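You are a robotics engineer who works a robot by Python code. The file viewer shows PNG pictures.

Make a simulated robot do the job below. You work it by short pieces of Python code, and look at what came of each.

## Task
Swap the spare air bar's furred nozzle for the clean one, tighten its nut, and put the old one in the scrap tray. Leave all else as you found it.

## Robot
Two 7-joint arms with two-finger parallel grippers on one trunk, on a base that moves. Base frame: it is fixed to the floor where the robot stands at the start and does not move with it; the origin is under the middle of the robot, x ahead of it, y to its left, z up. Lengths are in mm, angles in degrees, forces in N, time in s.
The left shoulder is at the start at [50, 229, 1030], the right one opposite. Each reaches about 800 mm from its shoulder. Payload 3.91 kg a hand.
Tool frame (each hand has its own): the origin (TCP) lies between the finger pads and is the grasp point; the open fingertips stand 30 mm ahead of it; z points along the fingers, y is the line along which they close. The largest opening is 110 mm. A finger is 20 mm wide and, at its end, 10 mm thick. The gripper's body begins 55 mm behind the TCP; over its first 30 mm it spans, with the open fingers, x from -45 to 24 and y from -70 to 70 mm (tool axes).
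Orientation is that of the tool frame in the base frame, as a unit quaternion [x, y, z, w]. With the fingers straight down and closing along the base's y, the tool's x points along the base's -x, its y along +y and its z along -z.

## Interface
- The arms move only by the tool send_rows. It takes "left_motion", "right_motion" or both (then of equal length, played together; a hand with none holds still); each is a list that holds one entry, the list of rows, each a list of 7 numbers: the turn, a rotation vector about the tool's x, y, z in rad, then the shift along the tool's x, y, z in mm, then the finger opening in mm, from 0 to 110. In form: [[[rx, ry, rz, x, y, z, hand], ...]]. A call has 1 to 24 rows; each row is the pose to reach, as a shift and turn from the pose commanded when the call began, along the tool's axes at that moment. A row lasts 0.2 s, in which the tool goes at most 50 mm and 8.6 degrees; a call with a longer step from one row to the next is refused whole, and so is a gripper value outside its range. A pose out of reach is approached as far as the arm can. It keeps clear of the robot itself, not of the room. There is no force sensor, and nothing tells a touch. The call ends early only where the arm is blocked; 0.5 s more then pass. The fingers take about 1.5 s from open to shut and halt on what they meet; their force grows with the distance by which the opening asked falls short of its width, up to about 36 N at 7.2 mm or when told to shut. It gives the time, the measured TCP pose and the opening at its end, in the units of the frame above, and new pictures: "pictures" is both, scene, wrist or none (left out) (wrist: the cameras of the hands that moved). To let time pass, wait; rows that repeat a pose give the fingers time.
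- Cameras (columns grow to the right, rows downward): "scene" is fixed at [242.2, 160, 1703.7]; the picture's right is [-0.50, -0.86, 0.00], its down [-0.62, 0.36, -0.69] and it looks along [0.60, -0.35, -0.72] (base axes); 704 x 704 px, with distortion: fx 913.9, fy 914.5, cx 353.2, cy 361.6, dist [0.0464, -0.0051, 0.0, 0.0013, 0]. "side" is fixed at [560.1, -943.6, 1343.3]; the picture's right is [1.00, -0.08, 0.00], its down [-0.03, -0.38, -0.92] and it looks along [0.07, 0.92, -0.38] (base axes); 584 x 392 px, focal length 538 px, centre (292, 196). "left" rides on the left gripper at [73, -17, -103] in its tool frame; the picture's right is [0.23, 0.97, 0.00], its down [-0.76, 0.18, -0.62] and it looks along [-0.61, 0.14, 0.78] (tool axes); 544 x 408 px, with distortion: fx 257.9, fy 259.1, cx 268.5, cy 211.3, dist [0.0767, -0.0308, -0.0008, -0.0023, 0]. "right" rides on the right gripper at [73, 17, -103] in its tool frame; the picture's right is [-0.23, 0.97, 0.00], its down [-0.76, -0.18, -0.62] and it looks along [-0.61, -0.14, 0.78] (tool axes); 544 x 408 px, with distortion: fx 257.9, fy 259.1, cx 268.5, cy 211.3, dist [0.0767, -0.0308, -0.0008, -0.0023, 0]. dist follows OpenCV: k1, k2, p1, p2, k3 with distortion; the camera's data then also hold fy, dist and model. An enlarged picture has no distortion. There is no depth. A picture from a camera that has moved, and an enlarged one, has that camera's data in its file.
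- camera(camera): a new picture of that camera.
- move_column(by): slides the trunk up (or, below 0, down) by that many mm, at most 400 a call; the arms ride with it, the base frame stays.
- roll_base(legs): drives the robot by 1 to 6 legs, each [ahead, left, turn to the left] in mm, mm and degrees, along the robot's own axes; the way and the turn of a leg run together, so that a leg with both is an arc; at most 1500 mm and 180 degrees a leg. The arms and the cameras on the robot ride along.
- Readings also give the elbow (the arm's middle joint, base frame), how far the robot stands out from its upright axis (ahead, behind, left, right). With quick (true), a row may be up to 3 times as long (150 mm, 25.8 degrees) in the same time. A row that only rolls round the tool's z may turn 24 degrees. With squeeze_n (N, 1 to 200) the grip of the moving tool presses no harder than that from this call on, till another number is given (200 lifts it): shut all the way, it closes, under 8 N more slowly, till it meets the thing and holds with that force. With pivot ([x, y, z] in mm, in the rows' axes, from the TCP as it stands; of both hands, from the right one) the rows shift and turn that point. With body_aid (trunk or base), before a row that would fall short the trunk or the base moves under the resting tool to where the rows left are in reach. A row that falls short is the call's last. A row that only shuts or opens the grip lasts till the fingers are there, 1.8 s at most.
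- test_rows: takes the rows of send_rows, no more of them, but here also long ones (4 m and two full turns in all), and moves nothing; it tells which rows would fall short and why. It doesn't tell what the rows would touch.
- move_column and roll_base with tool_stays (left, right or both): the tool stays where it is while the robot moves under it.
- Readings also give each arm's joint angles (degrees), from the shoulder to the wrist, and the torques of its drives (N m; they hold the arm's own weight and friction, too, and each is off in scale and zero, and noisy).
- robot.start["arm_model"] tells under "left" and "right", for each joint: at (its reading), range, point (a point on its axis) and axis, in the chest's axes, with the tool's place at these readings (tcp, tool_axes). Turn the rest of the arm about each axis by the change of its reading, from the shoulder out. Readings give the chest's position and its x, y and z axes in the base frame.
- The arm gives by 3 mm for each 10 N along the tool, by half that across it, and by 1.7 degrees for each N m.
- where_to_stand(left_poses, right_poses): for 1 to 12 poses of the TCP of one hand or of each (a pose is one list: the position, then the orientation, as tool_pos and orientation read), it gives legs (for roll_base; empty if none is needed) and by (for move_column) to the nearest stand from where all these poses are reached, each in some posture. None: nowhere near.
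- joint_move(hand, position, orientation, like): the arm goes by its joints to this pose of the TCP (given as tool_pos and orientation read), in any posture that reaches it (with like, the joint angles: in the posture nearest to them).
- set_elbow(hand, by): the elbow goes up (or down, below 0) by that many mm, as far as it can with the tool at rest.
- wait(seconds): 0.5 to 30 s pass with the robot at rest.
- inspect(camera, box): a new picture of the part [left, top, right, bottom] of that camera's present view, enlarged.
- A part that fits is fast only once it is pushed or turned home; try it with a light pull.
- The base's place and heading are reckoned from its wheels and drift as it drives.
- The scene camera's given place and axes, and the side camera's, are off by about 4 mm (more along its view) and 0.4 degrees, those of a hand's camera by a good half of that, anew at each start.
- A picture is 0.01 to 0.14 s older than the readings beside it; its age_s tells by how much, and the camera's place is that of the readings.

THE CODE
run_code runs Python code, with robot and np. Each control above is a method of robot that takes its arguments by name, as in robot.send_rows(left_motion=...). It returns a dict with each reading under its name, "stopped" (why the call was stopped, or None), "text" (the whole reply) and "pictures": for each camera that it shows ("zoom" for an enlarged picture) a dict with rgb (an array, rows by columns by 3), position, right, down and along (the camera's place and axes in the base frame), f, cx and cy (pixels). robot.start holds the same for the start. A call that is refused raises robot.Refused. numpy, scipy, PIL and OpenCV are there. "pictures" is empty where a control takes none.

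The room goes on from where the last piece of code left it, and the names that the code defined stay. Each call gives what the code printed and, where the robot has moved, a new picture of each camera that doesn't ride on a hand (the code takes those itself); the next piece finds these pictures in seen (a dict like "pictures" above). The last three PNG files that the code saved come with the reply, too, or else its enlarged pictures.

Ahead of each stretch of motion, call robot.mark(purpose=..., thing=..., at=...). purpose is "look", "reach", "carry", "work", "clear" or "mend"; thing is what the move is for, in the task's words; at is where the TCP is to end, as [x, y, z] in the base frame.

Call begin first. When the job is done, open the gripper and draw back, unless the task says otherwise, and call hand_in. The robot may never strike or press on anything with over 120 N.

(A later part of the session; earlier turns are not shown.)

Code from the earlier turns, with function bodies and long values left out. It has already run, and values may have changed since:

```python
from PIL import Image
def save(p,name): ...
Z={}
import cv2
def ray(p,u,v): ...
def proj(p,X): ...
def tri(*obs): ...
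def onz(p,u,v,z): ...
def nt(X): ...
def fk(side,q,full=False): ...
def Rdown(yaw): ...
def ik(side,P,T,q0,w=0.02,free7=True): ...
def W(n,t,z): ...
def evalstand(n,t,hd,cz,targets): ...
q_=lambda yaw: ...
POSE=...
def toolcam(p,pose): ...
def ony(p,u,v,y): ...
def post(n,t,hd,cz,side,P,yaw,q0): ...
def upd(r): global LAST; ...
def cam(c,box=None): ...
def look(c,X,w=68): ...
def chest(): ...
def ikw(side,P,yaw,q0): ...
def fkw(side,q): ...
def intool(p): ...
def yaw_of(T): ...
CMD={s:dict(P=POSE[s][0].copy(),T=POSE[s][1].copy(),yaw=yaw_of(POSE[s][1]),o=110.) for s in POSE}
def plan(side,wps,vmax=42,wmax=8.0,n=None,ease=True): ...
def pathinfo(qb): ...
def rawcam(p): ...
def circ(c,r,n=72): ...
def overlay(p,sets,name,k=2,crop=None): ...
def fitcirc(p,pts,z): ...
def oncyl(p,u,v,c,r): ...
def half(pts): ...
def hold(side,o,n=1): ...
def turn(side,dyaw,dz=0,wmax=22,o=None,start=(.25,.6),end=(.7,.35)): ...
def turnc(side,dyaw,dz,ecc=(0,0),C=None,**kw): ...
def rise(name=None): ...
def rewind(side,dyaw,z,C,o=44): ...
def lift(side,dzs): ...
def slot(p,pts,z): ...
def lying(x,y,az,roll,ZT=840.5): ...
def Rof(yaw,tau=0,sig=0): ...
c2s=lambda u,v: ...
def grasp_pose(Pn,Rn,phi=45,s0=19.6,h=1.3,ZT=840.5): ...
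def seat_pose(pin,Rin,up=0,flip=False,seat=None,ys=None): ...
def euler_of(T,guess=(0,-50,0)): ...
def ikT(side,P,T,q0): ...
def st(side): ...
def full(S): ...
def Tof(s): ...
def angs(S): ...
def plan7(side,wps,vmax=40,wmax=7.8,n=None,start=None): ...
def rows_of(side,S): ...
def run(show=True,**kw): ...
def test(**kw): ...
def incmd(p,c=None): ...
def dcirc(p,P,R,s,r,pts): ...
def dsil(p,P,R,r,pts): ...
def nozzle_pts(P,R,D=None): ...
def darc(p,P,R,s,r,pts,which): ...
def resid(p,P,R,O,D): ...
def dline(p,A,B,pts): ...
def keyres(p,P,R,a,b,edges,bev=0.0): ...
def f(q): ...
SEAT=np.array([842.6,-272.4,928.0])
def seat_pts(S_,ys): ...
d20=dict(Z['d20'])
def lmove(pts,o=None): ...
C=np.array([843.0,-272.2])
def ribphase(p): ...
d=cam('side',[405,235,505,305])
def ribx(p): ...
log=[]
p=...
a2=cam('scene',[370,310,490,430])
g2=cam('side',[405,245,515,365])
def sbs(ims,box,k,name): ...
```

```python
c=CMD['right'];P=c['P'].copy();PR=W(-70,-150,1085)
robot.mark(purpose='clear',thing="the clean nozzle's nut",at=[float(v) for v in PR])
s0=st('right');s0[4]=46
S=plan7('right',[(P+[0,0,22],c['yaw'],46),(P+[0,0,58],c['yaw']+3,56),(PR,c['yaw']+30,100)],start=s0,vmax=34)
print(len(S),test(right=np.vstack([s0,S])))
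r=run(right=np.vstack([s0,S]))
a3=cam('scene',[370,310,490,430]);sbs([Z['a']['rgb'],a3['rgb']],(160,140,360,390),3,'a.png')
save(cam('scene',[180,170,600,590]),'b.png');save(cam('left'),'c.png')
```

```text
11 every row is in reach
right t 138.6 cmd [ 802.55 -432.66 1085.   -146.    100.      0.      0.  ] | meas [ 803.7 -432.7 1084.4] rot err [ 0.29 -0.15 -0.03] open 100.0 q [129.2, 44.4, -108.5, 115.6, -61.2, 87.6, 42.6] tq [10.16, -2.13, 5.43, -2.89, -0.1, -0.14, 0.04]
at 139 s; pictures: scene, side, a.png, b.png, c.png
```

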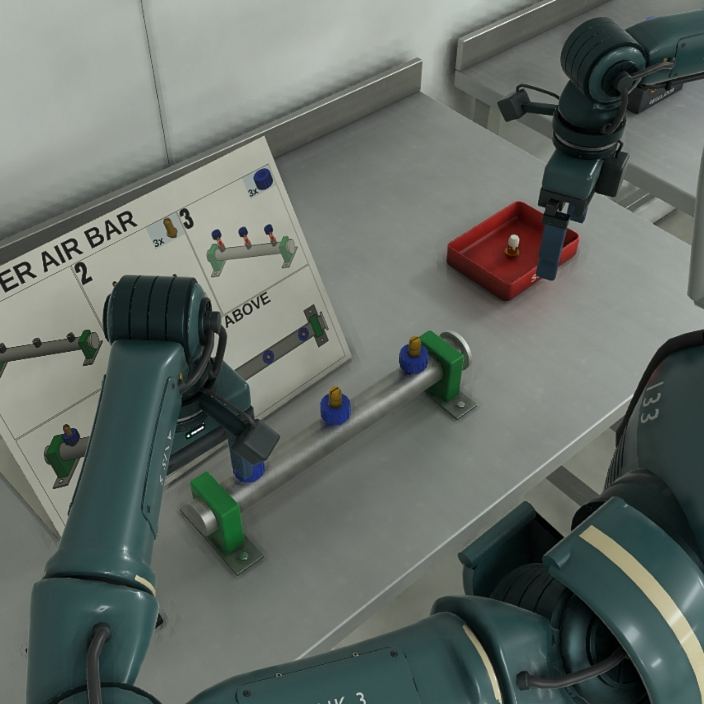

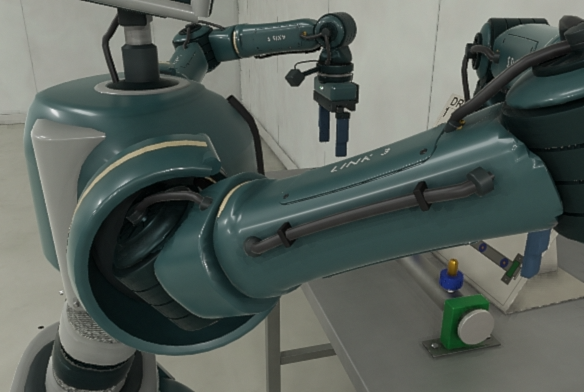

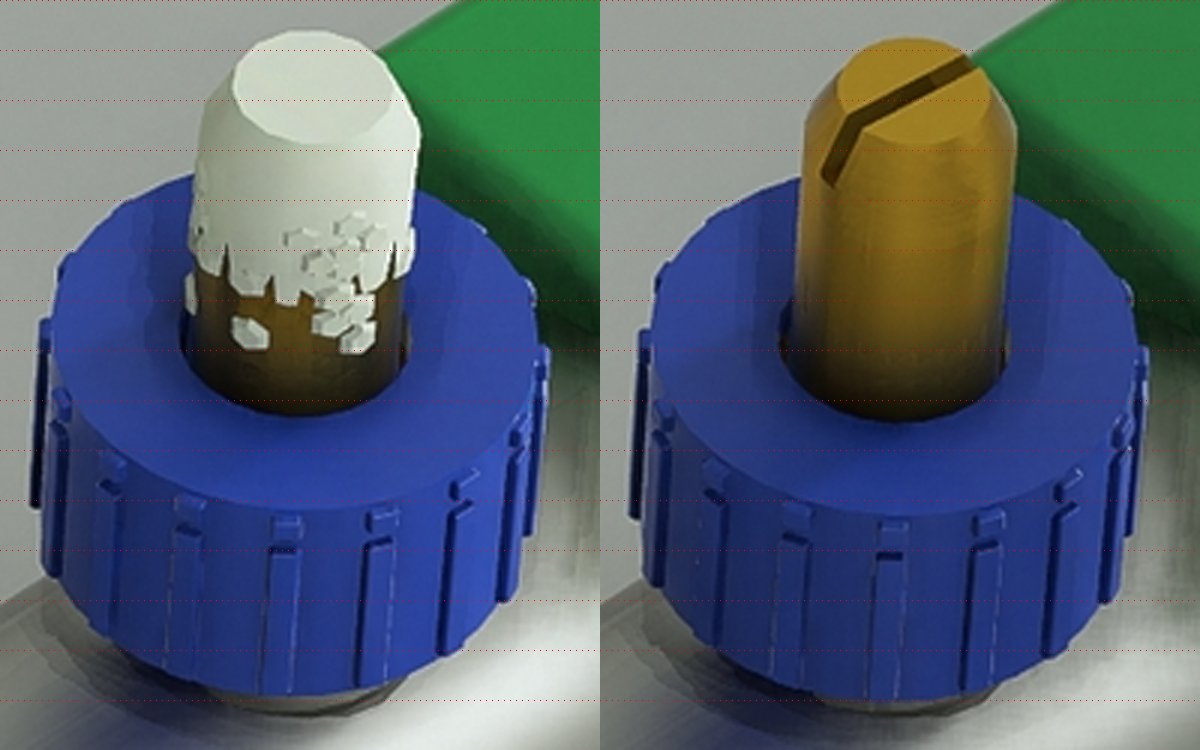

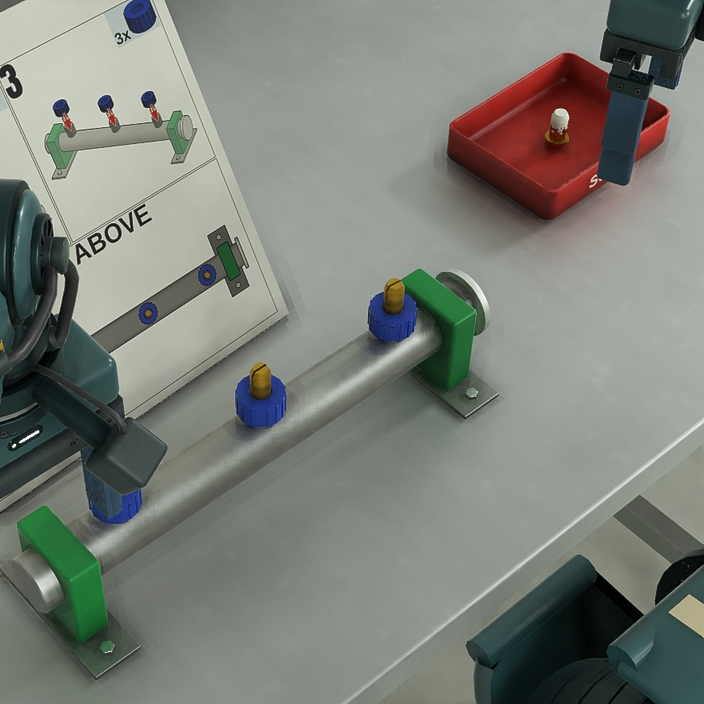

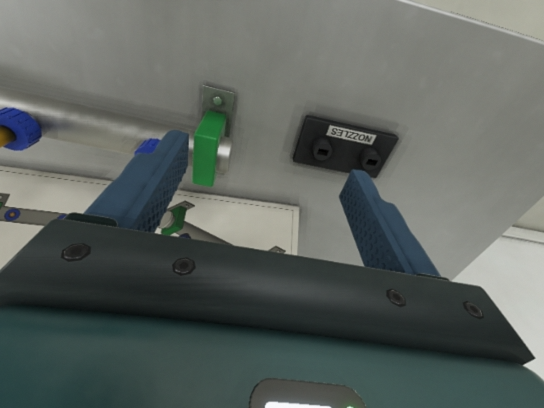

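Request:
hand_in()

```text
Handed in.
```

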